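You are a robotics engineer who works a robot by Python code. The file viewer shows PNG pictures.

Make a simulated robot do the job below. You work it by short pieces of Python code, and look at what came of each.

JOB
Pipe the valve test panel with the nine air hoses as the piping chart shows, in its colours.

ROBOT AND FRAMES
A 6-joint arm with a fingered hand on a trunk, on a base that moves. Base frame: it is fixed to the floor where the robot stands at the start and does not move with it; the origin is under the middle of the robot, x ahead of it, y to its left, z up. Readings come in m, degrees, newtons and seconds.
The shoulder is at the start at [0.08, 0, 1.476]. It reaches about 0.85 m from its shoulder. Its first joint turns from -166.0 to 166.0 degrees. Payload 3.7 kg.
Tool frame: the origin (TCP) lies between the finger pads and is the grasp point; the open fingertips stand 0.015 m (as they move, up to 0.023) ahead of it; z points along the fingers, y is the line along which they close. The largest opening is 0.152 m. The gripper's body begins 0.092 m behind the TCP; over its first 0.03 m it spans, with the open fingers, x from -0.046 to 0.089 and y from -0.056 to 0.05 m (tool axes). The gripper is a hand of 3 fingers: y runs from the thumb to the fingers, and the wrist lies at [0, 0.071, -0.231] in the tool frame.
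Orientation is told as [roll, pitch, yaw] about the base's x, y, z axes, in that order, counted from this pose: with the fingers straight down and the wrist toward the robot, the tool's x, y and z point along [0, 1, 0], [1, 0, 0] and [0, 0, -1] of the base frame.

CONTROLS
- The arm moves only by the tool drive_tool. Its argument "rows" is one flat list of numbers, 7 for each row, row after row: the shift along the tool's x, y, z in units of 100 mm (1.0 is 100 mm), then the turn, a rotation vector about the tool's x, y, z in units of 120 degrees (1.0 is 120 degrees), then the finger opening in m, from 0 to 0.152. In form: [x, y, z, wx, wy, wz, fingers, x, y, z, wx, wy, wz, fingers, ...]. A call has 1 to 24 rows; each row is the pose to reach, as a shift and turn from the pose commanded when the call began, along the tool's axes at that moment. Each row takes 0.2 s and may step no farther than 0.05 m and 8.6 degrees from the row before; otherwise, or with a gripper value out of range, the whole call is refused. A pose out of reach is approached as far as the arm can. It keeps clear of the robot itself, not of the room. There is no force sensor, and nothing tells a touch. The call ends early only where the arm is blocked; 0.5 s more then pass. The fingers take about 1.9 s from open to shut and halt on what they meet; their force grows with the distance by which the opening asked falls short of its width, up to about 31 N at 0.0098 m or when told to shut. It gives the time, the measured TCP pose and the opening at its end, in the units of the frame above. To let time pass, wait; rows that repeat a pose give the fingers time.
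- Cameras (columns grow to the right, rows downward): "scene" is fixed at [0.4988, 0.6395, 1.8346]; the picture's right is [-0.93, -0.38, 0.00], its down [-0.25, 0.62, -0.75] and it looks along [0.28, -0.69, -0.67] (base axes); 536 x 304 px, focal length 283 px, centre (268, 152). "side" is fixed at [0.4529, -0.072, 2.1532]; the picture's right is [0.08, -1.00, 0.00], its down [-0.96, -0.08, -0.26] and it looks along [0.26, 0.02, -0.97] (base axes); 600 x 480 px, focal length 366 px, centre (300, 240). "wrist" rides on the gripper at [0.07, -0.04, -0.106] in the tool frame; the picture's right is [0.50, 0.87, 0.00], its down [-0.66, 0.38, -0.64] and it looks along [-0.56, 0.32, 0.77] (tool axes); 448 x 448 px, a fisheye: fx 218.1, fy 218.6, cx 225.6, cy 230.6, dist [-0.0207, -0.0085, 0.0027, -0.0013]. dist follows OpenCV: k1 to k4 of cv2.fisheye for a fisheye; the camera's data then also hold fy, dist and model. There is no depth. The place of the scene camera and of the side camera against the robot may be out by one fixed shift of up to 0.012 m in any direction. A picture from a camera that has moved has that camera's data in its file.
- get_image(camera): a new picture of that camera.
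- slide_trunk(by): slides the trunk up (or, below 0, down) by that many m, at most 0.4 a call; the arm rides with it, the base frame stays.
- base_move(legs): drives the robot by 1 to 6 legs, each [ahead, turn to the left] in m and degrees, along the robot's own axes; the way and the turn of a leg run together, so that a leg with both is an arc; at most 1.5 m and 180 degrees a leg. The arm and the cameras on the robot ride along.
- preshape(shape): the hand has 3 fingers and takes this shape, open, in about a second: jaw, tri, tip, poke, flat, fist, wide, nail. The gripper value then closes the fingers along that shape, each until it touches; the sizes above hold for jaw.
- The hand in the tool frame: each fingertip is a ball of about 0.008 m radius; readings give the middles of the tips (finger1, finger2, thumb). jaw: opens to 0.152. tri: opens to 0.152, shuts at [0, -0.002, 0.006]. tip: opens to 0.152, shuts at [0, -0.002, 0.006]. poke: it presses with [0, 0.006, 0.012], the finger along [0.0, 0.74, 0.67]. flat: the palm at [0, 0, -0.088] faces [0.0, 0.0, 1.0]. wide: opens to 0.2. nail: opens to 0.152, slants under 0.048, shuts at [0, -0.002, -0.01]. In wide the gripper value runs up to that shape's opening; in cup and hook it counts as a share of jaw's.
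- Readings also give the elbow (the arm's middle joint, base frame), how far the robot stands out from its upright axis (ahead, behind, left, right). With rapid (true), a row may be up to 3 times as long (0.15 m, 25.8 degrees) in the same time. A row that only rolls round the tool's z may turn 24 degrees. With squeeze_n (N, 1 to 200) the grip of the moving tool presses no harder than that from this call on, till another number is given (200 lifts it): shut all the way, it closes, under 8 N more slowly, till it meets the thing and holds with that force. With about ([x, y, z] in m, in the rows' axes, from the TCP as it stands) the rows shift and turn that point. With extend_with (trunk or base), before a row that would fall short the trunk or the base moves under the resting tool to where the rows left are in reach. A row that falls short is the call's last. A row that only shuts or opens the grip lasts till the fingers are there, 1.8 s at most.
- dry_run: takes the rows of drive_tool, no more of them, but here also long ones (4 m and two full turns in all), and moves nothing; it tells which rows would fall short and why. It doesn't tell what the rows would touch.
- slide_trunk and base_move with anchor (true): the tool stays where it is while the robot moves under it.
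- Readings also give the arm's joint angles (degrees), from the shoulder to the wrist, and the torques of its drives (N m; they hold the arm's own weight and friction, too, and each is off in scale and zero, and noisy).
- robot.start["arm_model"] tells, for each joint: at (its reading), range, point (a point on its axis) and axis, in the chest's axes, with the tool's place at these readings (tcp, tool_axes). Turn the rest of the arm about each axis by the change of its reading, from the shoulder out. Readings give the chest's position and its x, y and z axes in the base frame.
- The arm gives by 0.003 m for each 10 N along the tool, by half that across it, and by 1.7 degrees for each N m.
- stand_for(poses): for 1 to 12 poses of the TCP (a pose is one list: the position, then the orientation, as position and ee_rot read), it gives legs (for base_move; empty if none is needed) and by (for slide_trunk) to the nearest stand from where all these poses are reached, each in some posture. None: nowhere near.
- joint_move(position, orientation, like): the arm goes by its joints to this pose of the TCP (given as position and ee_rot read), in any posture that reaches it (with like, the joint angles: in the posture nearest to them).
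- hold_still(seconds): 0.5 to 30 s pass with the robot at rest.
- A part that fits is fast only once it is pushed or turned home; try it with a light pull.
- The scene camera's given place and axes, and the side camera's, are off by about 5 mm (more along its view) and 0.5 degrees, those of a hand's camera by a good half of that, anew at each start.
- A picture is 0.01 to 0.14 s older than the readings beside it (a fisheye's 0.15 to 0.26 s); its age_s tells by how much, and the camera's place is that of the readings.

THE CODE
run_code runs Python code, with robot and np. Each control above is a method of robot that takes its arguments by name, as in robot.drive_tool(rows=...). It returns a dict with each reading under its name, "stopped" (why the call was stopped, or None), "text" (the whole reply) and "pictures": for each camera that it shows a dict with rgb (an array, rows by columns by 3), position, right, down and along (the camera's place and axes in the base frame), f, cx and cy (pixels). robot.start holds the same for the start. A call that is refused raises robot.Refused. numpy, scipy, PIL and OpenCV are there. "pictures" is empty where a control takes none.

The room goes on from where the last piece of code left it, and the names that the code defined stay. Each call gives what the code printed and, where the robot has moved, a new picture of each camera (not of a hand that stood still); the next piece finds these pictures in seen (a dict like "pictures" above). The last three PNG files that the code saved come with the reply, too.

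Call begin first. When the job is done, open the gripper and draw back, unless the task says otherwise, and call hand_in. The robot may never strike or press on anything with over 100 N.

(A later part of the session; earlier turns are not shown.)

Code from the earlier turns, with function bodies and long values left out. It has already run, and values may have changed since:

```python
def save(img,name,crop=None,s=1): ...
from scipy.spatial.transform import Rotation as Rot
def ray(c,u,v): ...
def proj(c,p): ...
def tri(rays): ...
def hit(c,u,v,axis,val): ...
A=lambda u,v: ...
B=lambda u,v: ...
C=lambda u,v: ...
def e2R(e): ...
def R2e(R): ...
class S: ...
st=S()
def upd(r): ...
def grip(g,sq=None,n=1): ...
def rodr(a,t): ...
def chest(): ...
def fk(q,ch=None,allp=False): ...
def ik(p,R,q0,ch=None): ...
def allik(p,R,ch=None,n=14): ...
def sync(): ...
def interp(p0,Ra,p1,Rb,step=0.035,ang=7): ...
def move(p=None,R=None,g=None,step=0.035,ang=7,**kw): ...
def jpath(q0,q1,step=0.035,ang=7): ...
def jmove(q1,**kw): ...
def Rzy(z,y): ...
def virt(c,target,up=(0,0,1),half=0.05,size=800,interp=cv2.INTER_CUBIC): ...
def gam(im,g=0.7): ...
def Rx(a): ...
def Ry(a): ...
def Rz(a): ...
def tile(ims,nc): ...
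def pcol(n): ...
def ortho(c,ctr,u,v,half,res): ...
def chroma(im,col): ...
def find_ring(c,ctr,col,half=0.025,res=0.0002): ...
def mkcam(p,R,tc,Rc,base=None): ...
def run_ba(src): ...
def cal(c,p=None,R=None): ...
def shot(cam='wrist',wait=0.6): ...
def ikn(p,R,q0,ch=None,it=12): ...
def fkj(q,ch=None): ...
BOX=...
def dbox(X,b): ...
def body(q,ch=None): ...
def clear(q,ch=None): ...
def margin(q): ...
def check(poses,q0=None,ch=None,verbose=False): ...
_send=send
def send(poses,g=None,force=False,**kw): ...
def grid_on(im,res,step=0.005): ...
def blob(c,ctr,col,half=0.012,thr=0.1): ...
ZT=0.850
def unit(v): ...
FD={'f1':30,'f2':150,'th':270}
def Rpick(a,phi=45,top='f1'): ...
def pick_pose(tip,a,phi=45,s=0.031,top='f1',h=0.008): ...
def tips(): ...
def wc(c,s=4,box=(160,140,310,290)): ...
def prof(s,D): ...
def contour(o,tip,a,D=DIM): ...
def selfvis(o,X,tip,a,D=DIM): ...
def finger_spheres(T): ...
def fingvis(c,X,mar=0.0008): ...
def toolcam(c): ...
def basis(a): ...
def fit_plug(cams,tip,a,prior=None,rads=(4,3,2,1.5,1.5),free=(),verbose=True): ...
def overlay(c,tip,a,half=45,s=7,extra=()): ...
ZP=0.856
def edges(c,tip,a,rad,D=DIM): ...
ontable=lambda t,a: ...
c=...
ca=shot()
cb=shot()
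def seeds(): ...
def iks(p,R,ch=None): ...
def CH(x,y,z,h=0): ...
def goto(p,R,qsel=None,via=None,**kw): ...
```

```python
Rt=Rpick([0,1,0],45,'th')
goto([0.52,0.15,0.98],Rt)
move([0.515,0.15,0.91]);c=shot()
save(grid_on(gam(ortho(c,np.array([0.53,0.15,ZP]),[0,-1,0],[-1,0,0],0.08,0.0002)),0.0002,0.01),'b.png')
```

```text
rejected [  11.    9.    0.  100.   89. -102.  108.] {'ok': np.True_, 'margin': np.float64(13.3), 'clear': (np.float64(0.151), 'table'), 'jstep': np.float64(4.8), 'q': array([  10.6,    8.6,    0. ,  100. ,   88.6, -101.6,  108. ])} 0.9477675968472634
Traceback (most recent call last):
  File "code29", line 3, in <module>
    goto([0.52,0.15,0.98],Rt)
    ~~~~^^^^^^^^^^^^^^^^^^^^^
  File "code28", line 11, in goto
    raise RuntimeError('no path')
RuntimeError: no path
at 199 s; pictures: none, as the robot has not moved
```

```python
def goto(p,R,qsel=None,zlim=0.93,step=0.035,ang=7,**kw):
    """joint-space move to the pose, by the nearest posture whose path is clear"""
    p=np.array(p,float);sol=iks(p,R);sol.sort(key=lambda q:np.abs(q-(st.q if qsel is None else qsel)).sum())
    for q in sol:
        L=jpath(st.q,q,step,ang);d0=st.cp-L[0][0];dR=Rot.from_matrix(st.cR@L[0][1].T).as_rotvec();n=len(L)-1
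        ps=[(l[0]+d0*(1-k/n),Rot.from_rotvec(dR*(1-k/n)).as_matrix()@l[1]) for k,l in enumerate(L)][1:]
        ck=check(ps);zmin=min(x[0][2] for x in ps);xmax=max(x[0][0] for x in ps)
        if ck['ok'] and zmin>min(p[2]-0.005,st.cp[2]-0.005,zlim) and xmax<max(p[0],st.cp[0],0.76)+0.005: return send(ps,**kw)
        print('rejected',q.round(0),ck,zmin,xmax)
    raise RuntimeError('no path')
goto([0.52,0.15,0.98],Rt)
move([0.515,0.15,0.91]);c=shot()
save(grid_on(gam(ortho(c,np.array([0.53,0.15,ZP]),[0,-1,0],[-1,0,0],0.08,0.0002)),0.0002,0.01),'b.png')
```

```text
t 202.7 p [0.5195 0.1503 0.9821] dp(mm) [-0.5  0.3  2.1] da [0.3 0.  0.1] q [  10.5    8.9    0.    99.9   88.9 -101.7  108.2] w 0.0588
t 203.8 p [0.5146 0.151  0.9109] dp(mm) [-0.4  1.   0.9] da [0.4 0.1 0.2] q [  10.6    7.2    0.    86.6   86.  -101.1   93. ] w 0.0588
at 204 s; pictures: scene, wrist, side, b.png
```

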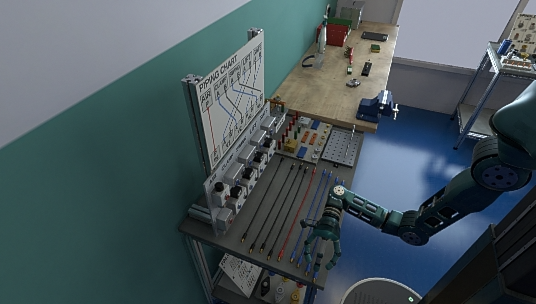

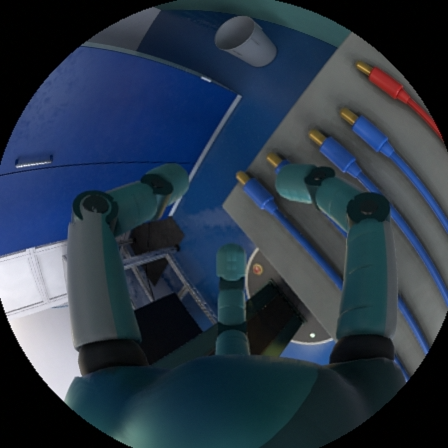

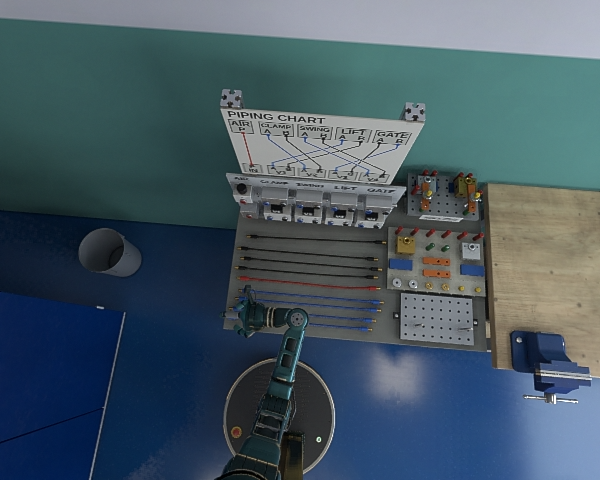

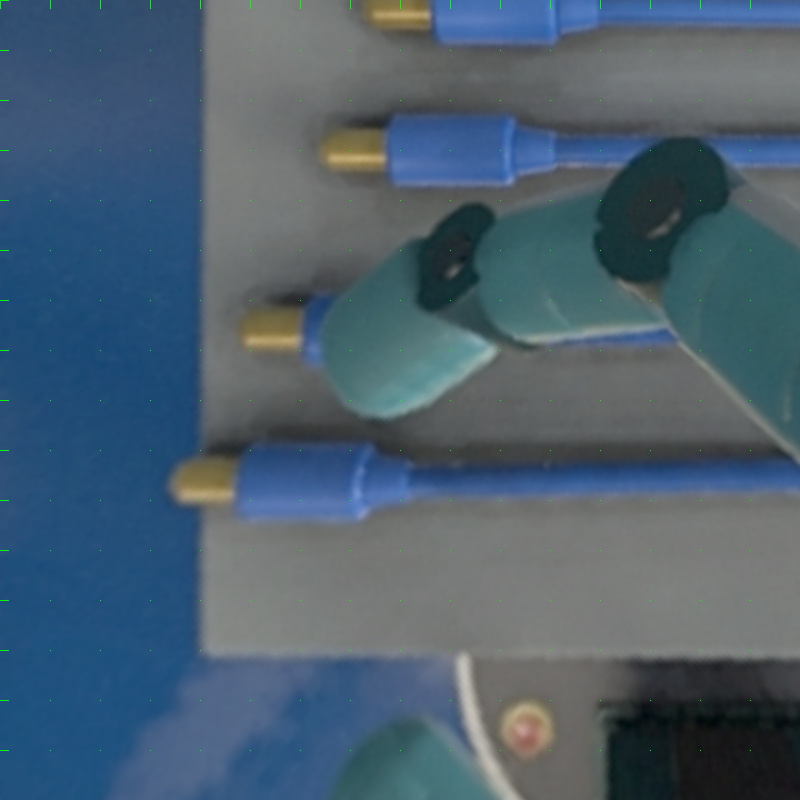

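```python
BOX['table']=([0.474,-0.75,0.0],[1.1,0.195,ZT])
def flatfit(c,tip,a):
    t,a=fit_plug([c],tip,a,prior=lambda t,a:[(t[2]-ZP)/3e-5,a[2]/0.001]);return t,a
def pinch(tip,a,top,phi=45,sq=3,s=0.027,g0=0.025):
    a=unit([a[0],a[1],0]);pp,R=pick_pose([tip[0],tip[1],ZP],a,phi,s=s,top=top,h=0.010)
    if abs(st.g-g0)>0.003: grip(g0,n=5)
    move(pp+[0,0,0.02],R,quiet=True);move(pp+[0,0,0.004],quiet=True);r=move(pp+[0,0,-0.0005],quiet=True);print('down',((st.p-st.cp)*1000).round(1),r['joint torques'])
    grip(0.0,sq=sq);upd(robot.hold_still(seconds=0.5));print('pinched',st.r['grip_width'],tips())
    return pp,R
tip,a=flatfit(c,[0.5135,0.195,ZP],[0,1,0])
pp,R=pinch(tip,a,'th')
ca=shot()
move(pp+[0,0.0,0.004],step=0.004);move(pp+[0,0.05,0.004],step=0.012);cb=shot();print(tips())
grip(0.04,n=3);cc=shot()
move(pp+[0,0.05,0.04]);cd=shot()
save(tile([wc(x,3,(130,120,330,320)) for x in (ca,cb,cc,cd)],2),'a.png')
```

```text
fit tip [0.5138 0.1939 0.856 ] a [-0.0027  1.     -0.0004] n 91 rms 0.49 {}
down [1.8 0.3 8.4] [2.84, 1.69, 1.4, 4.23, -1.68, 0.27, 0.53]
pinched 0.0025 [[10.4, 5.5, 5.9], [-10.4, 5.3, 8.5], [-0.3, -6.0, 4.5]]
t 211.5 p [0.5133 0.168  0.8754] dp(mm) [-0.5 -0.6  1.8] da [-0.1 -0.3  0.1] q [  7.7   7.2   0.   79.1  84.5 -97.5  85.3] w 0.0023
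t 212.9 p [0.5141 0.2193 0.8758] dp(mm) [0.3 0.7 2.2] da [0.1 0.1 0.1] q [ -0.9   6.8   0.   79.3  85.2 -89.   86.3] w 0.0025
[[10.8, 6.2, 6.9], [-9.4, 6.4, 6.8], [-0.3, -6.0, 4.5]]
t 216.3 p [0.5135 0.2184 0.9111] dp(mm) [-0.3 -0.2  1.5] da [-0.   0.1  0.1] q [ -0.9   6.    0.   88.2  85.  -89.7  94.3] w 0.0397
at 217 s; pictures: scene, wrist, side, a.png
```

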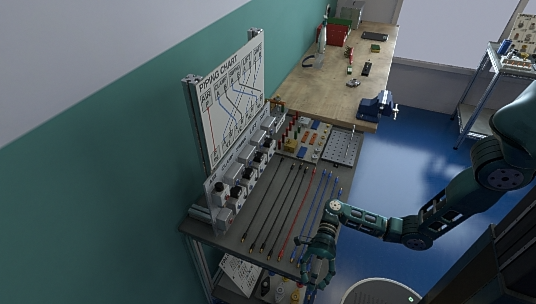

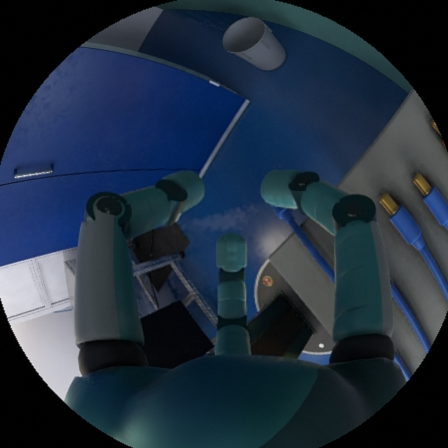

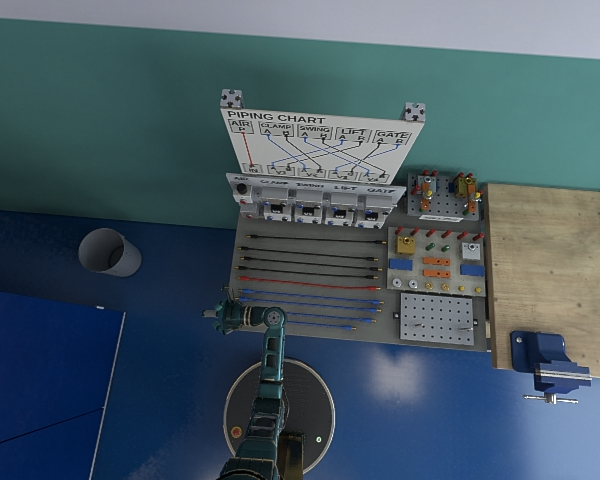

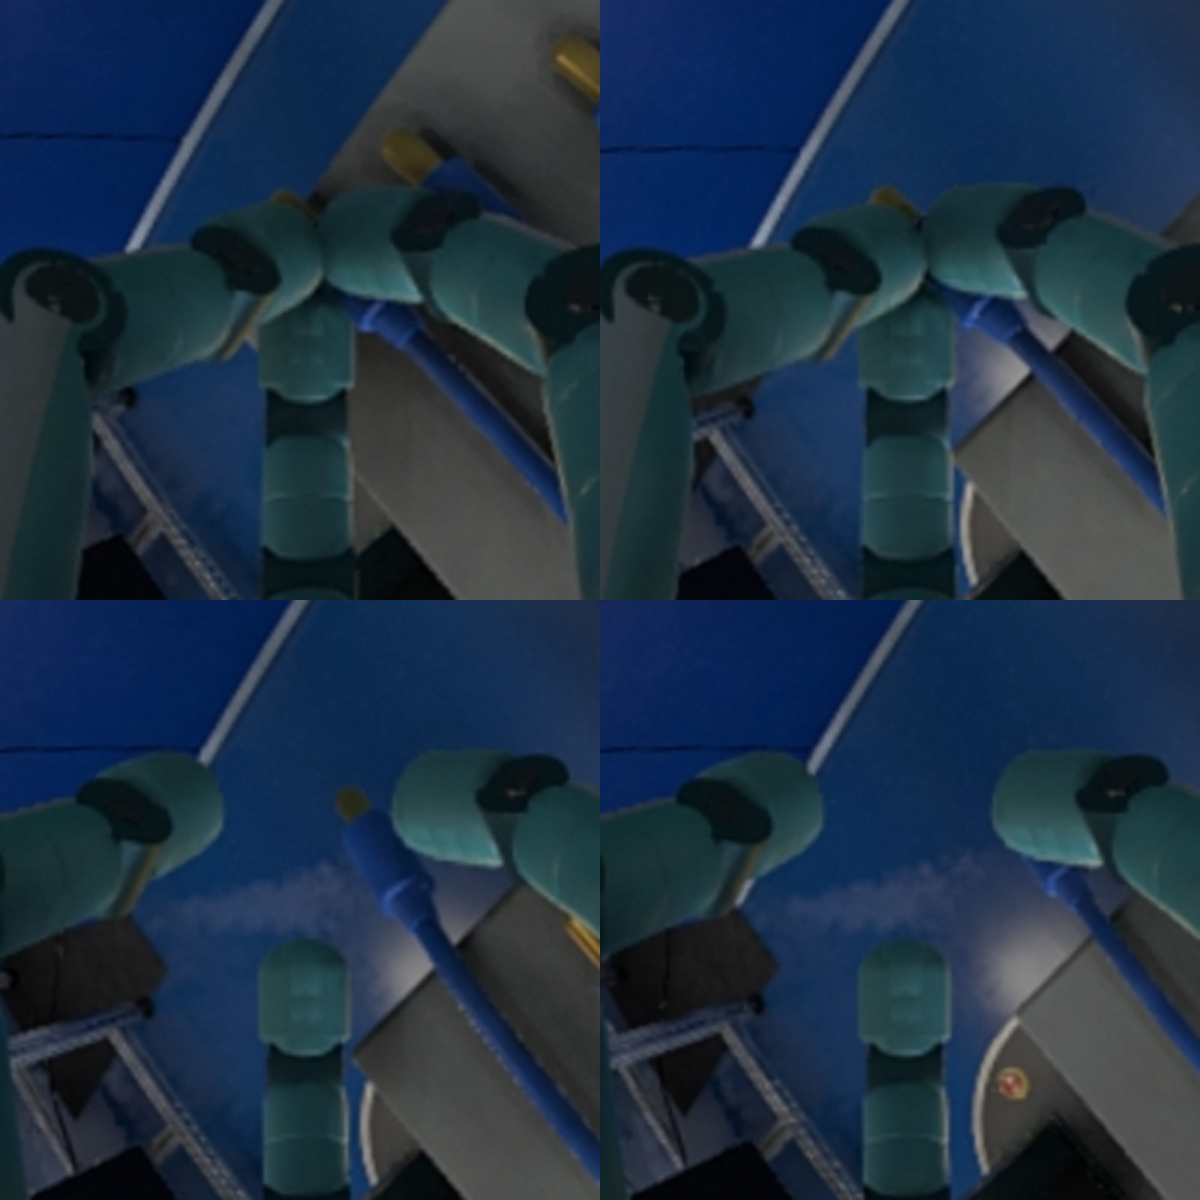

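```python
grip(0.10)
move([0.515,0.25,0.88],Rpick([0,1,0],25,'th'));ce=shot()
move([0.50,0.24,0.85],Rpick([0,1,0],35,'th'));cf=shot()
save(tile([grid_on(gam(ortho(c,np.array([0.514,0.20,0.84]),[0,-1,0],[0,0,-1],0.06,0.0002),0.6),0.0002,0.01) for c in (cc,ce,cf)],3),'b.png')
```

```text
t 219.3 p [0.5158 0.2505 0.8815] dp(mm) [0.8 0.5 1.5] da [-0.   0.1  0.2] q [-14.8   8.2   0.   93.3  62.4 -82.1 106.8] w 0.0986
t 220.7 p [0.5007 0.2421 0.8559] dp(mm) [0.7 2.1 5.9] da [ 0.3 -0.9  0.4] q [ -9.    4.5   0.   85.3  75.1 -81.4  91.3] w 0.0981
at 221 s; pictures: scene, wrist, side, b.png
```

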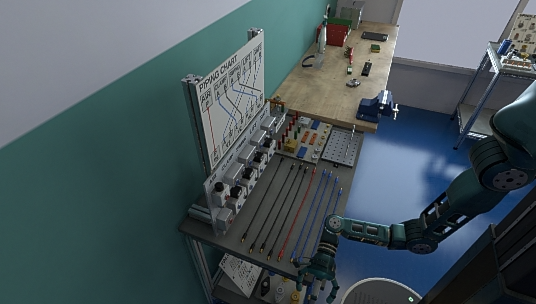

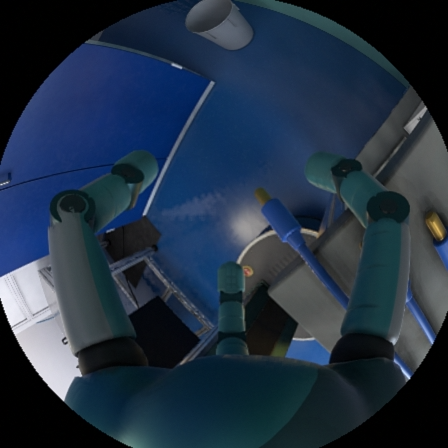

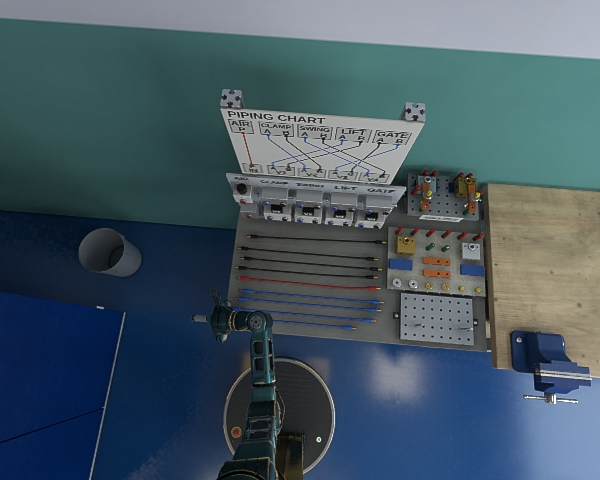

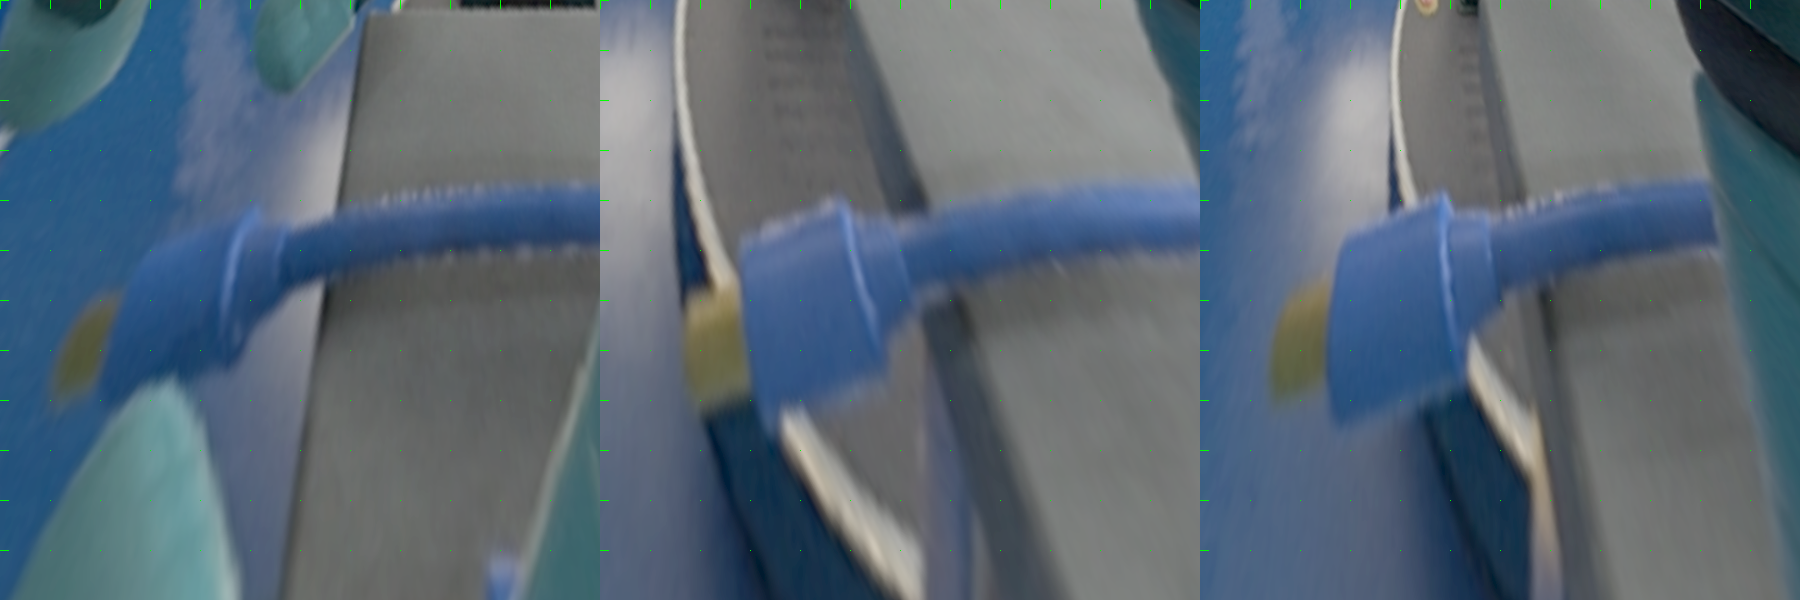

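```python
move([0.51,0.25,0.885])
def tips_for(g):
    r=g/2+0.008;return np.array([[r*np.cos(np.radians(a)),r*np.sin(np.radians(a)),0.006] for a in(30,150,270)])
def fing_model(g):
    out=[];r=g/2+0.008;ez=np.array([0,0,1.])
    kr=np.interp(r,[0.0145,0.023,0.084],[0.049,0.055,0.066]);kz=np.interp(r,[0.0145,0.023,0.084],[-0.041,-0.042,-0.047])
    dr=np.interp(r,[0.0145,0.023,0.084],[0.027,0.034,0.080]);dz=np.interp(r,[0.0145,0.084],[-0.0144,-0.017])
    for a in(30,150,270):
        e=np.array([np.cos(np.radians(a)),np.sin(np.radians(a)),0]);t=e*r+ez*0.006;dj=e*dr+ez*dz;kn=e*kr+ez*kz;bs=e*0.036-ez*0.1
        for w in np.linspace(0,1,4): out.append(np.r_[t+(dj-t)*w,0.0082+0.0018*min(1,2*w)])
        for w in np.linspace(.25,1,4): out.append(np.r_[dj+(kn-dj)*w,0.0095])
        for w in np.linspace(.25,1,4): out.append(np.r_[kn+(bs-kn)*w,0.0105])
    return np.array(out)
def fclear(p,R,g):
    F=fing_model(g);X=p+F[:,:3]@R.T;return min((float((dbox(X,b)-F[:,3]).min()),k) for k,b in BOX.items())
def send(poses,g=None,force=False,fmin=0.001,**kw):
    ck=check(poses);gg=max(st.r['grip_width'],0.013) if g is None else max(g,st.r['grip_width'],0.013)
    fc=min(fclear(t[0],t[1],gg) for t in poses);f0=fclear(st.cp,st.cR,gg)[0]
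    if not force and (not ck['ok'] or fc[0]<min(fmin,f0-1e-4)): raise RuntimeError('not sent: '+str(ck)+str(fc))
    return _send(poses,g,**kw)
tip,a=fit_plug([cc,ce],[0.514,0.242,0.830],[0,0.92,-0.39])
save(tile([overlay(x,tip,a) for x in (cc,ce,cf)],3),'a.png')
def axial_pose(tip,a,phi,top,s=0.029,up=None):
    """tips' centre on the plug's axis at station s; phi 90 = plug along the tool's z"""
    a=unit(a);R=Rpick(a,phi,top) if up is None else Rpick2(a,up,phi,top);return np.array(tip)-a*s-0.0055*R[:,2],R
def Rpick2(a,up,phi,top):
    a=unit(a);up=np.array(up,float);up=unit(up-a*(up@a));s,c=np.sin(np.radians(phi)),np.cos(np.radians(phi))
    z=a*s-up*c;u=a*c+up*s;return np.stack([u,np.cross(z,u),z],1)@Rz(-FD[top])
for phi in (50,55,60,65,70,75):
    p,R=axial_pose(tip,a,phi,'th');print(phi,p,fclear(p,R,0.028),fclear(p,R,0.014),[s.round(0) for s in iks(p,R)])
```

```text
t 222.1 p [0.5085 0.2508 0.8866] dp(mm) [-1.5  0.8  1.6] da [-0.  -0.1 -0.2] q [-10.4   5.8   0.   90.9  73.7 -81.7  99.2] w 0.1004
fit tip [0.5157 0.2419 0.8346] a [-0.0422  0.8902 -0.4537] n 160 rms 0.4 {}
50 [0.517  0.2139 0.8528] (-0.005629359771914925, 'table') (-0.0032159525507681032, 'table') [array([-10.,   8.,   0.,  88.,  62., -87.,  99.])]
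55 [0.517  0.2135 0.8526] (-0.007357927663149466, 'table') (-0.004668447231572854, 'table') [array([ -7.,   8.,   0.,  85.,  68., -87.,  95.])]
60 [0.5171 0.213  0.8524] (-0.009085500685851027, 'table') (-0.00599222405490726, 'table') [array([ -5.,   8.,   0.,  81.,  73., -88.,  90.])]
65 [0.5171 0.2127 0.8521] (-0.009930879144029061, 'table') (-0.006995231770539796, 'table') [array([ -2.,   9.,   0.,  77.,  78., -90.,  86.])]
70 [0.5171 0.2123 0.8518] (-0.009977368768549785, 'table') (-0.007349471372035168, 'table') [array([ -0.,  10.,   0.,  72.,  83., -91.,  81.])]
75 [0.5171 0.212  0.8514] (-0.011074617846621773, 'table') (-0.009107129894201363, 'table') [array([  1.,  11.,   0.,  66.,  87., -93.,  76.])]
at 222 s; pictures: scene, wrist, side, a.png
```

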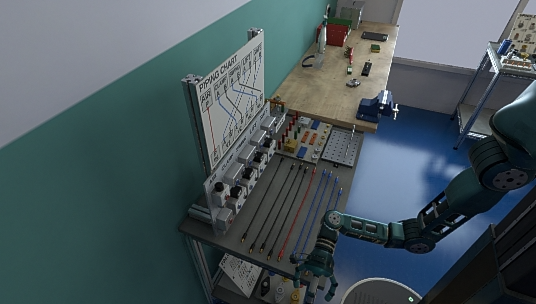

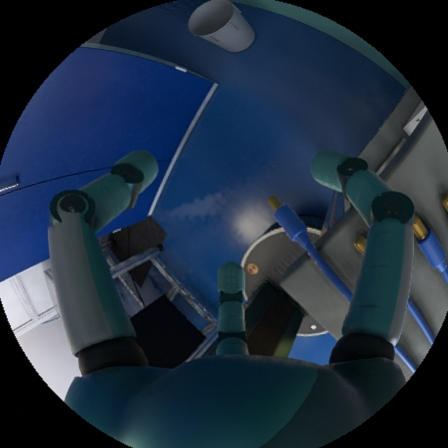

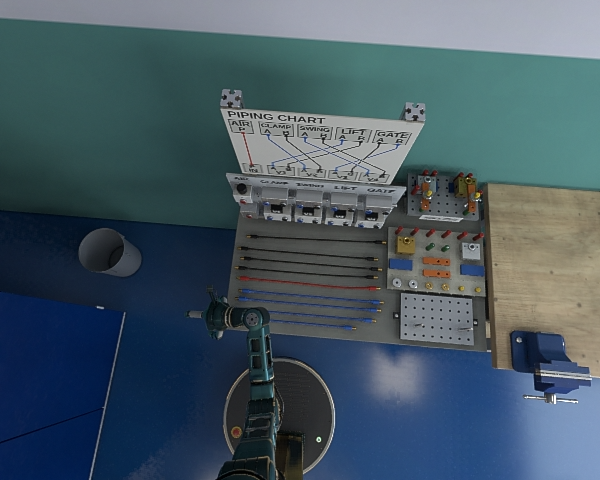

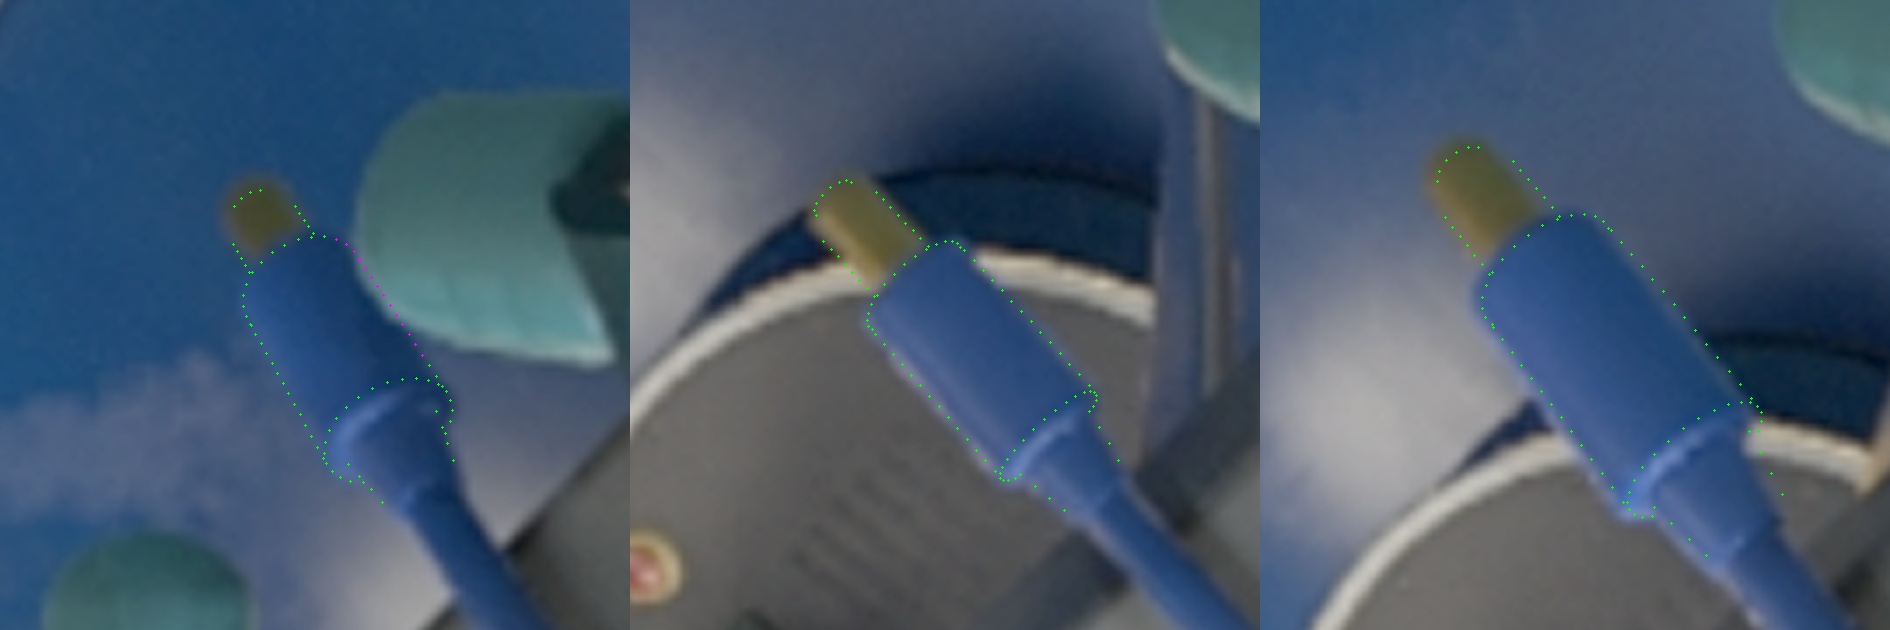

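```python
p,R=axial_pose(tip,a,55,'th',s=0.027);u=R@Rz(FD['th'])@[1,0,0];up=unit(u-a*(u@a))
k=0
while fclear(p+up*k,R,0.024)[0]<0.0: k+=0.0005
print('offset',k)
p=p+up*k
grip(0.025,n=5)
move(p+up*0.025,R);move(p,step=0.01,fmin=-0.002);c0=shot();print(st.r['joint torques'])
grip(0.0,sq=7);c1=shot();print(st.r['grip_width'],tips())
move(p+[0,0.005,0.012],step=0.01);grip(0.0,sq=30,n=3);c2=shot();print(st.r['grip_width'],tips())
c3=shot(wait=10);print(st.r['grip_width'],tips())
save(tile([gam(wc(x,5,(170,140,300,270))) for x in (c0,c1,c2,c3)],2),'a.png')
```

```text
offset 0.007000000000000003
t 225.5 p [0.5157 0.2304 0.8814] dp(mm) [-0.6  0.7  1.2] da [0.4 0.2 0.1] q [ -9.8   8.4   0.   90.9  67.5 -87.  101.3] w 0.024
t 226.4 p [0.5173 0.2194 0.8599] dp(mm) [0.5 1.  2. ] da [0.5 0.2 0.1] q [ -7.8   8.3   0.   86.4  68.  -87.   96.3] w 0.024
[2.79, 6.19, 1.49, 7.51, 0.86, 0.39, 0.08]
0.0047 [[10.1, 5.9, 5.6], [-10.8, 5.7, 5.7], [0.4, -4.1, 2.8]]
t 233.6 p [0.5163 0.2235 0.8715] dp(mm) [-0.5  0.1  1.6] da [0.4 0.1 0. ] q [ -8.7   8.2   0.   89.1  67.7 -87.2  99. ] w 0.0047
0.0045 [[10.1, 5.9, 5.6], [-9.6, 6.4, 6.7], [0.4, 3.2, -0.7]]
0.0045 [[10.1, 5.9, 5.6], [-9.6, 6.4, 6.7], [0.4, 3.2, -0.7]]
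at 245 s; pictures: scene, wrist, side, a.png
```

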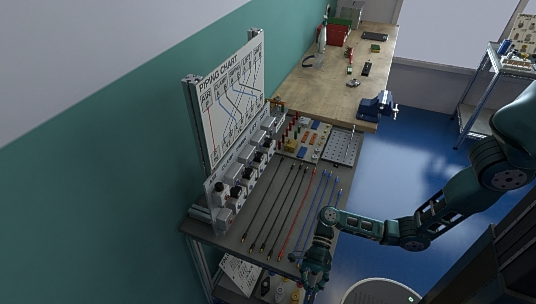

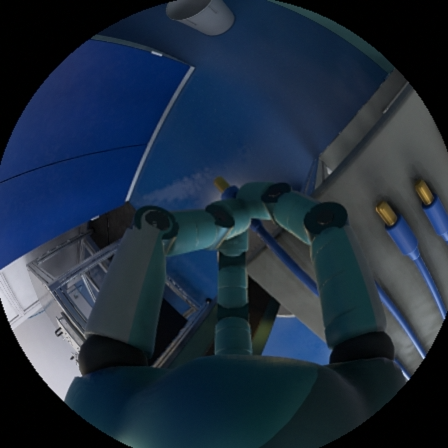

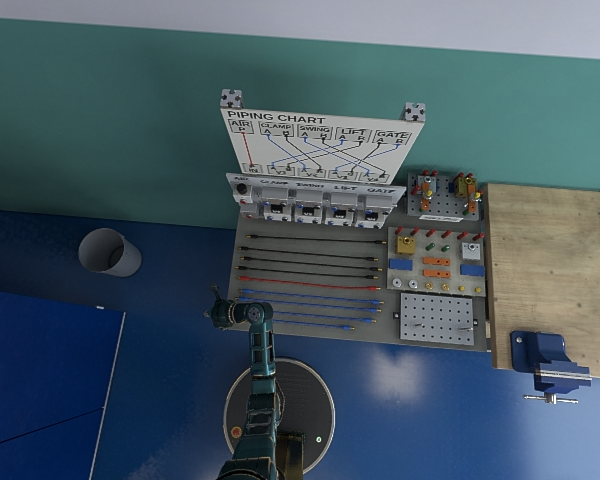

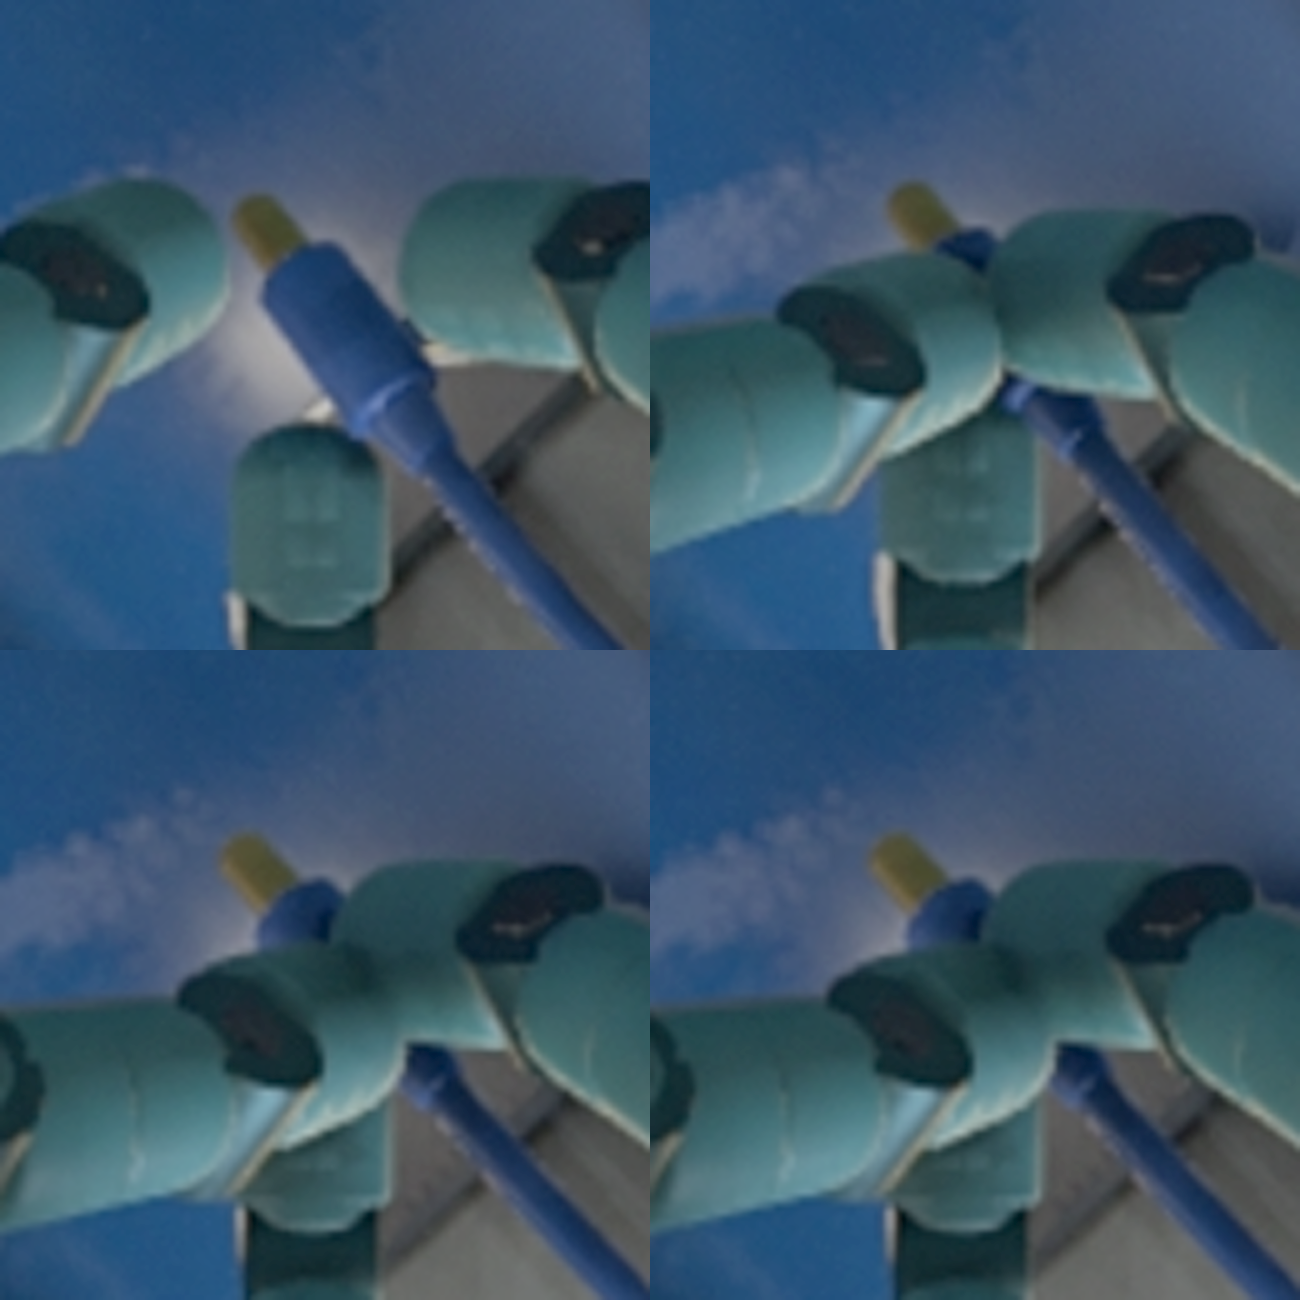

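```python
def to_tool(c,tip,a): return c['R'].T@(tip-c['p']),c['R'].T@a
def rel(c,t,a):
    out=[]
    for T in c['tips']:
        d=T-t;s=-d@a;v=d+s*a;out.append((round(s*1000,1),round(np.linalg.norm(v)*1000,1),(v*1000).round(1).tolist()))
    return out
t0,a0=to_tool(c0,tip,a);print(t0,a0,rel(c0,t0,a0))
t1,a1=fit_plug([toolcam(c0)],t0,a0);print(rel(c0,t1,a1))
tw,aw=fit_plug([cc,ce,c0],tip,a);t2,a2=to_tool(c0,tw,aw);print(t2,a2,rel(c0,t2,a2));print(rel(c3,t2,a2))
save(tile([overlay(toolcam(c0),t0,a0),overlay(toolcam(c0),t1,a1),overlay(toolcam(c3),t1,a1,extra=[c3['tips']])],3),'a.png')
```

```text
[-0.0005 -0.0079  0.0329] [ 0.0026 -0.5681  0.8229] [(np.float64(32.6), np.float64(18.9), [18.9, -0.5, -0.4]), (np.float64(32.7), np.float64(17.4), [-17.4, -0.4, -0.3]), (np.float64(15.0), np.float64(26.2), [0.6, -21.5, -14.9])]
fit tip [-0.0006 -0.0079  0.0357] a [ 0.0068 -0.572   0.8202] n 90 rms 0.5 {}
[(np.float64(34.8), np.float64(19.3), [19.2, -1.9, -1.5]), (np.float64(35.0), np.float64(17.3), [-17.1, -1.9, -1.2]), (np.float64(17.2), np.float64(27.9), [0.7, -22.8, -15.9])]
fit tip [0.5157 0.2422 0.8338] a [-0.0398  0.892  -0.4503] n 247 rms 0.58 {}
[-0.0005 -0.0079  0.0338] [ 0.0052 -0.5712  0.8208] [(np.float64(33.2), np.float64(19.0), [18.9, -1.0, -0.8]), (np.float64(33.4), np.float64(17.4), [-17.4, -1.0, -0.6]), (np.float64(15.6), np.float64(26.8), [0.6, -22.0, -15.3])]
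[(np.float64(31.0), np.float64(11.8), [10.7, -3.9, -2.8]), (np.float64(30.4), np.float64(9.7), [-9.0, -3.1, -2.1]), (np.float64(34.6), np.float64(10.7), [1.0, -8.7, -6.1])]
at 245 s; pictures: a.png
```

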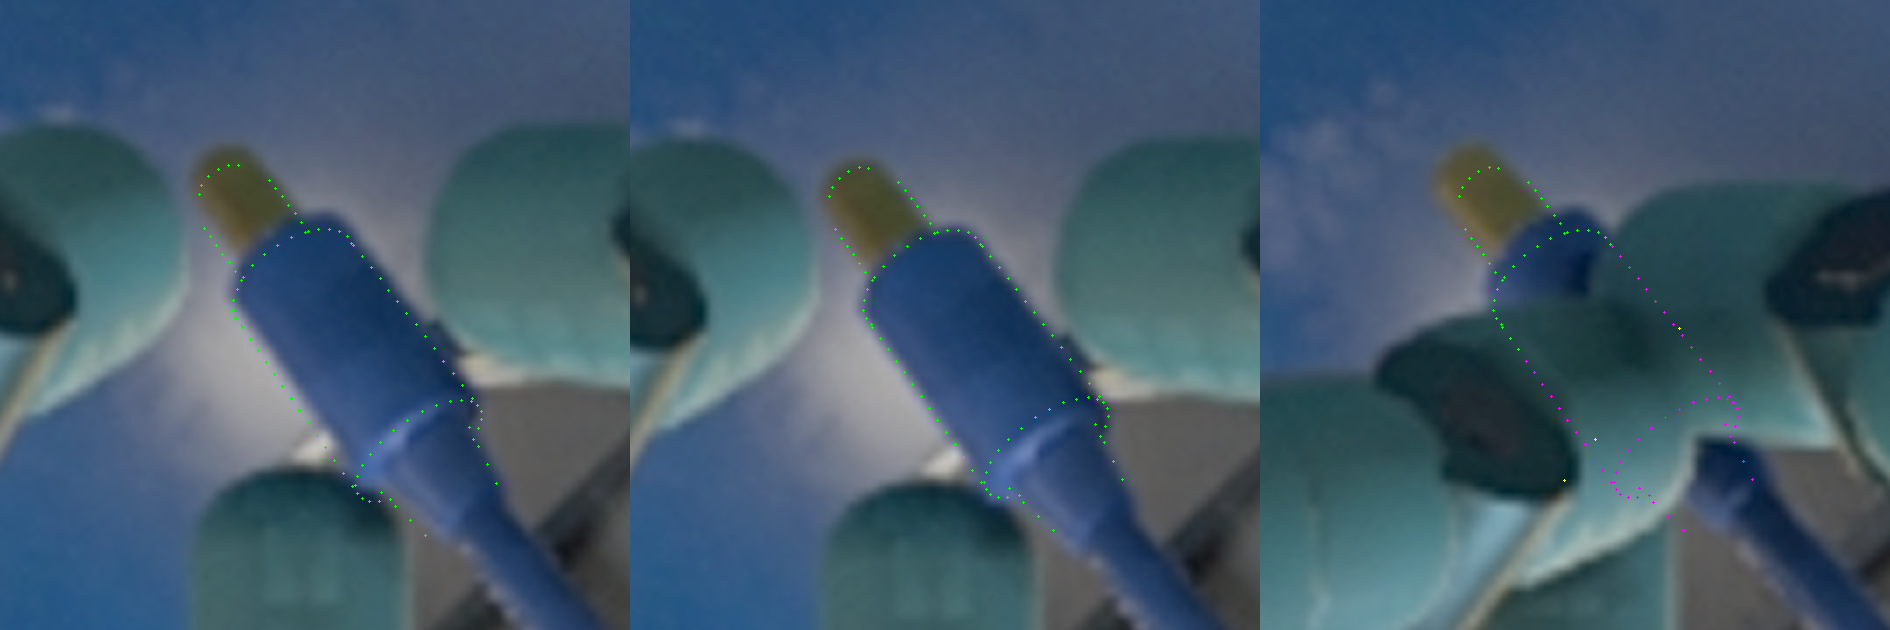

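```python
move(st.cp+[0,0.035,-0.03],Rpick([0,0.7,-0.7],55,'th'),step=0.012,ang=4)
grip(0.07,sq=30,n=3);ca=shot(wait=1.5)
move(st.cp+[0.01,0.035,0.005],Rpick([0,0.7,-0.7],40,'th'));cb=shot()
save(tile([grid_on(gam(ortho(c,np.array([0.515,0.23,0.82]),[0,-1,0],[0,0,-1],0.06,0.0002),0.6),0.0002,0.01) for c in (ca,cb)],2),'b.png')
```

```text
t 246.4 p [0.5168 0.2588 0.8422] dp(mm) [-0.   0.4  2.3] da [-0.  -0.1 -0.1] q [-24.   11.6   0.   87.8  45.6 -78.1 113. ] w 0.0045
t 250.4 p [0.5266 0.2947 0.8468] dp(mm) [-0.2  1.3  1.9] da [ 0.2 -0.  -0.1] q [-35.1  21.7   0.   78.4  28.7 -79.4 125.2] w 0.0714
at 251 s; pictures: scene, wrist, side, b.png
```

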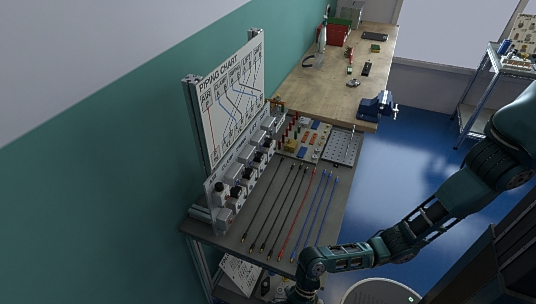

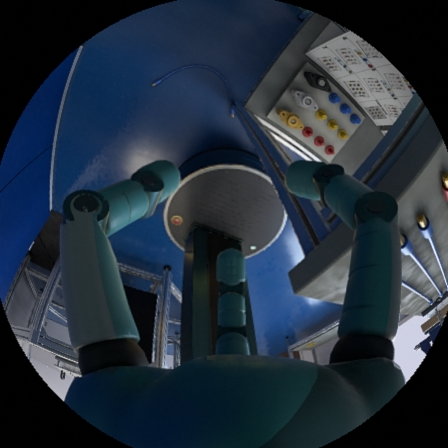

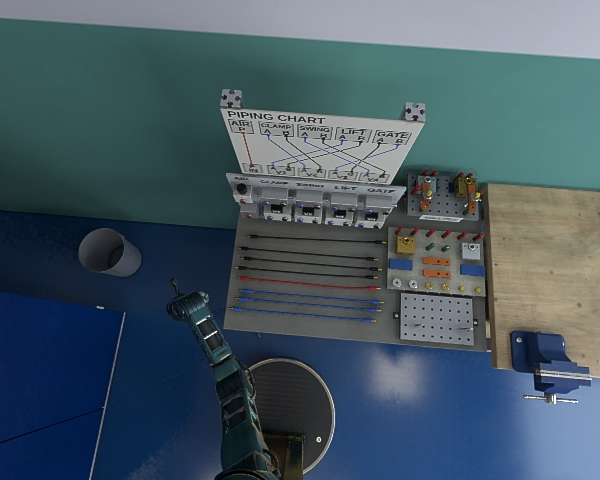

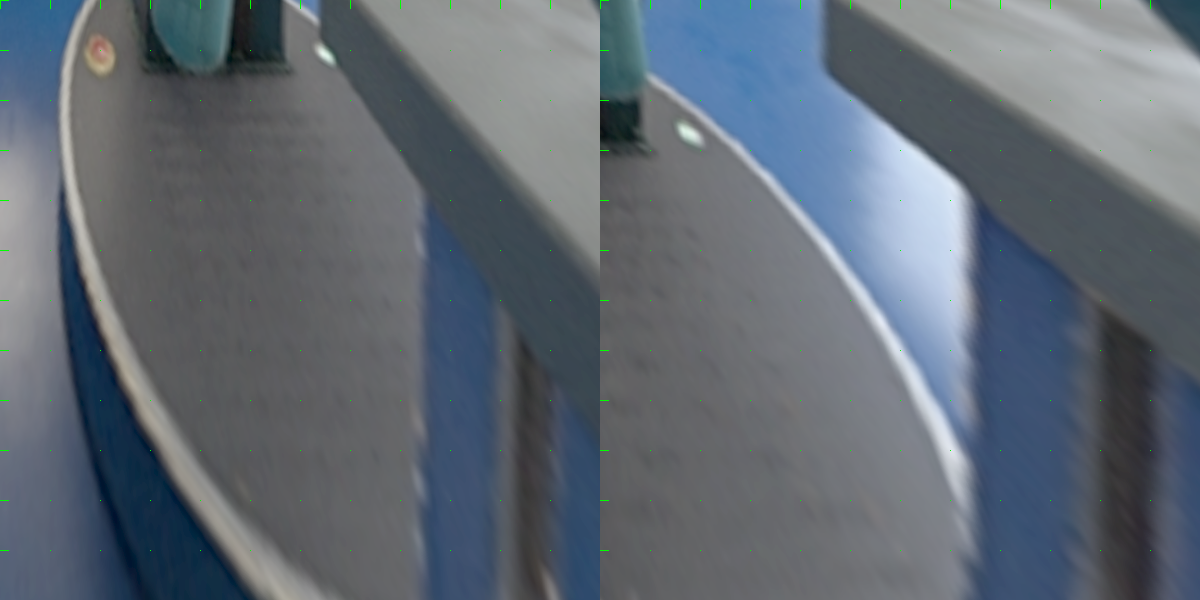

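```python
save(tile([grid_on(gam(ortho(c,np.array([0.55,0.3,0.005]),[0,-1,0],[-1,0,0],0.45,0.001),0.55),0.001,0.1) for c in (ca,cb)],2),'b.png')
save(gam(seen['side']['rgb'],0.6),'a.png',(100,220,340,420),5)
```

```text
at 251 s; pictures: b.png, a.png
```

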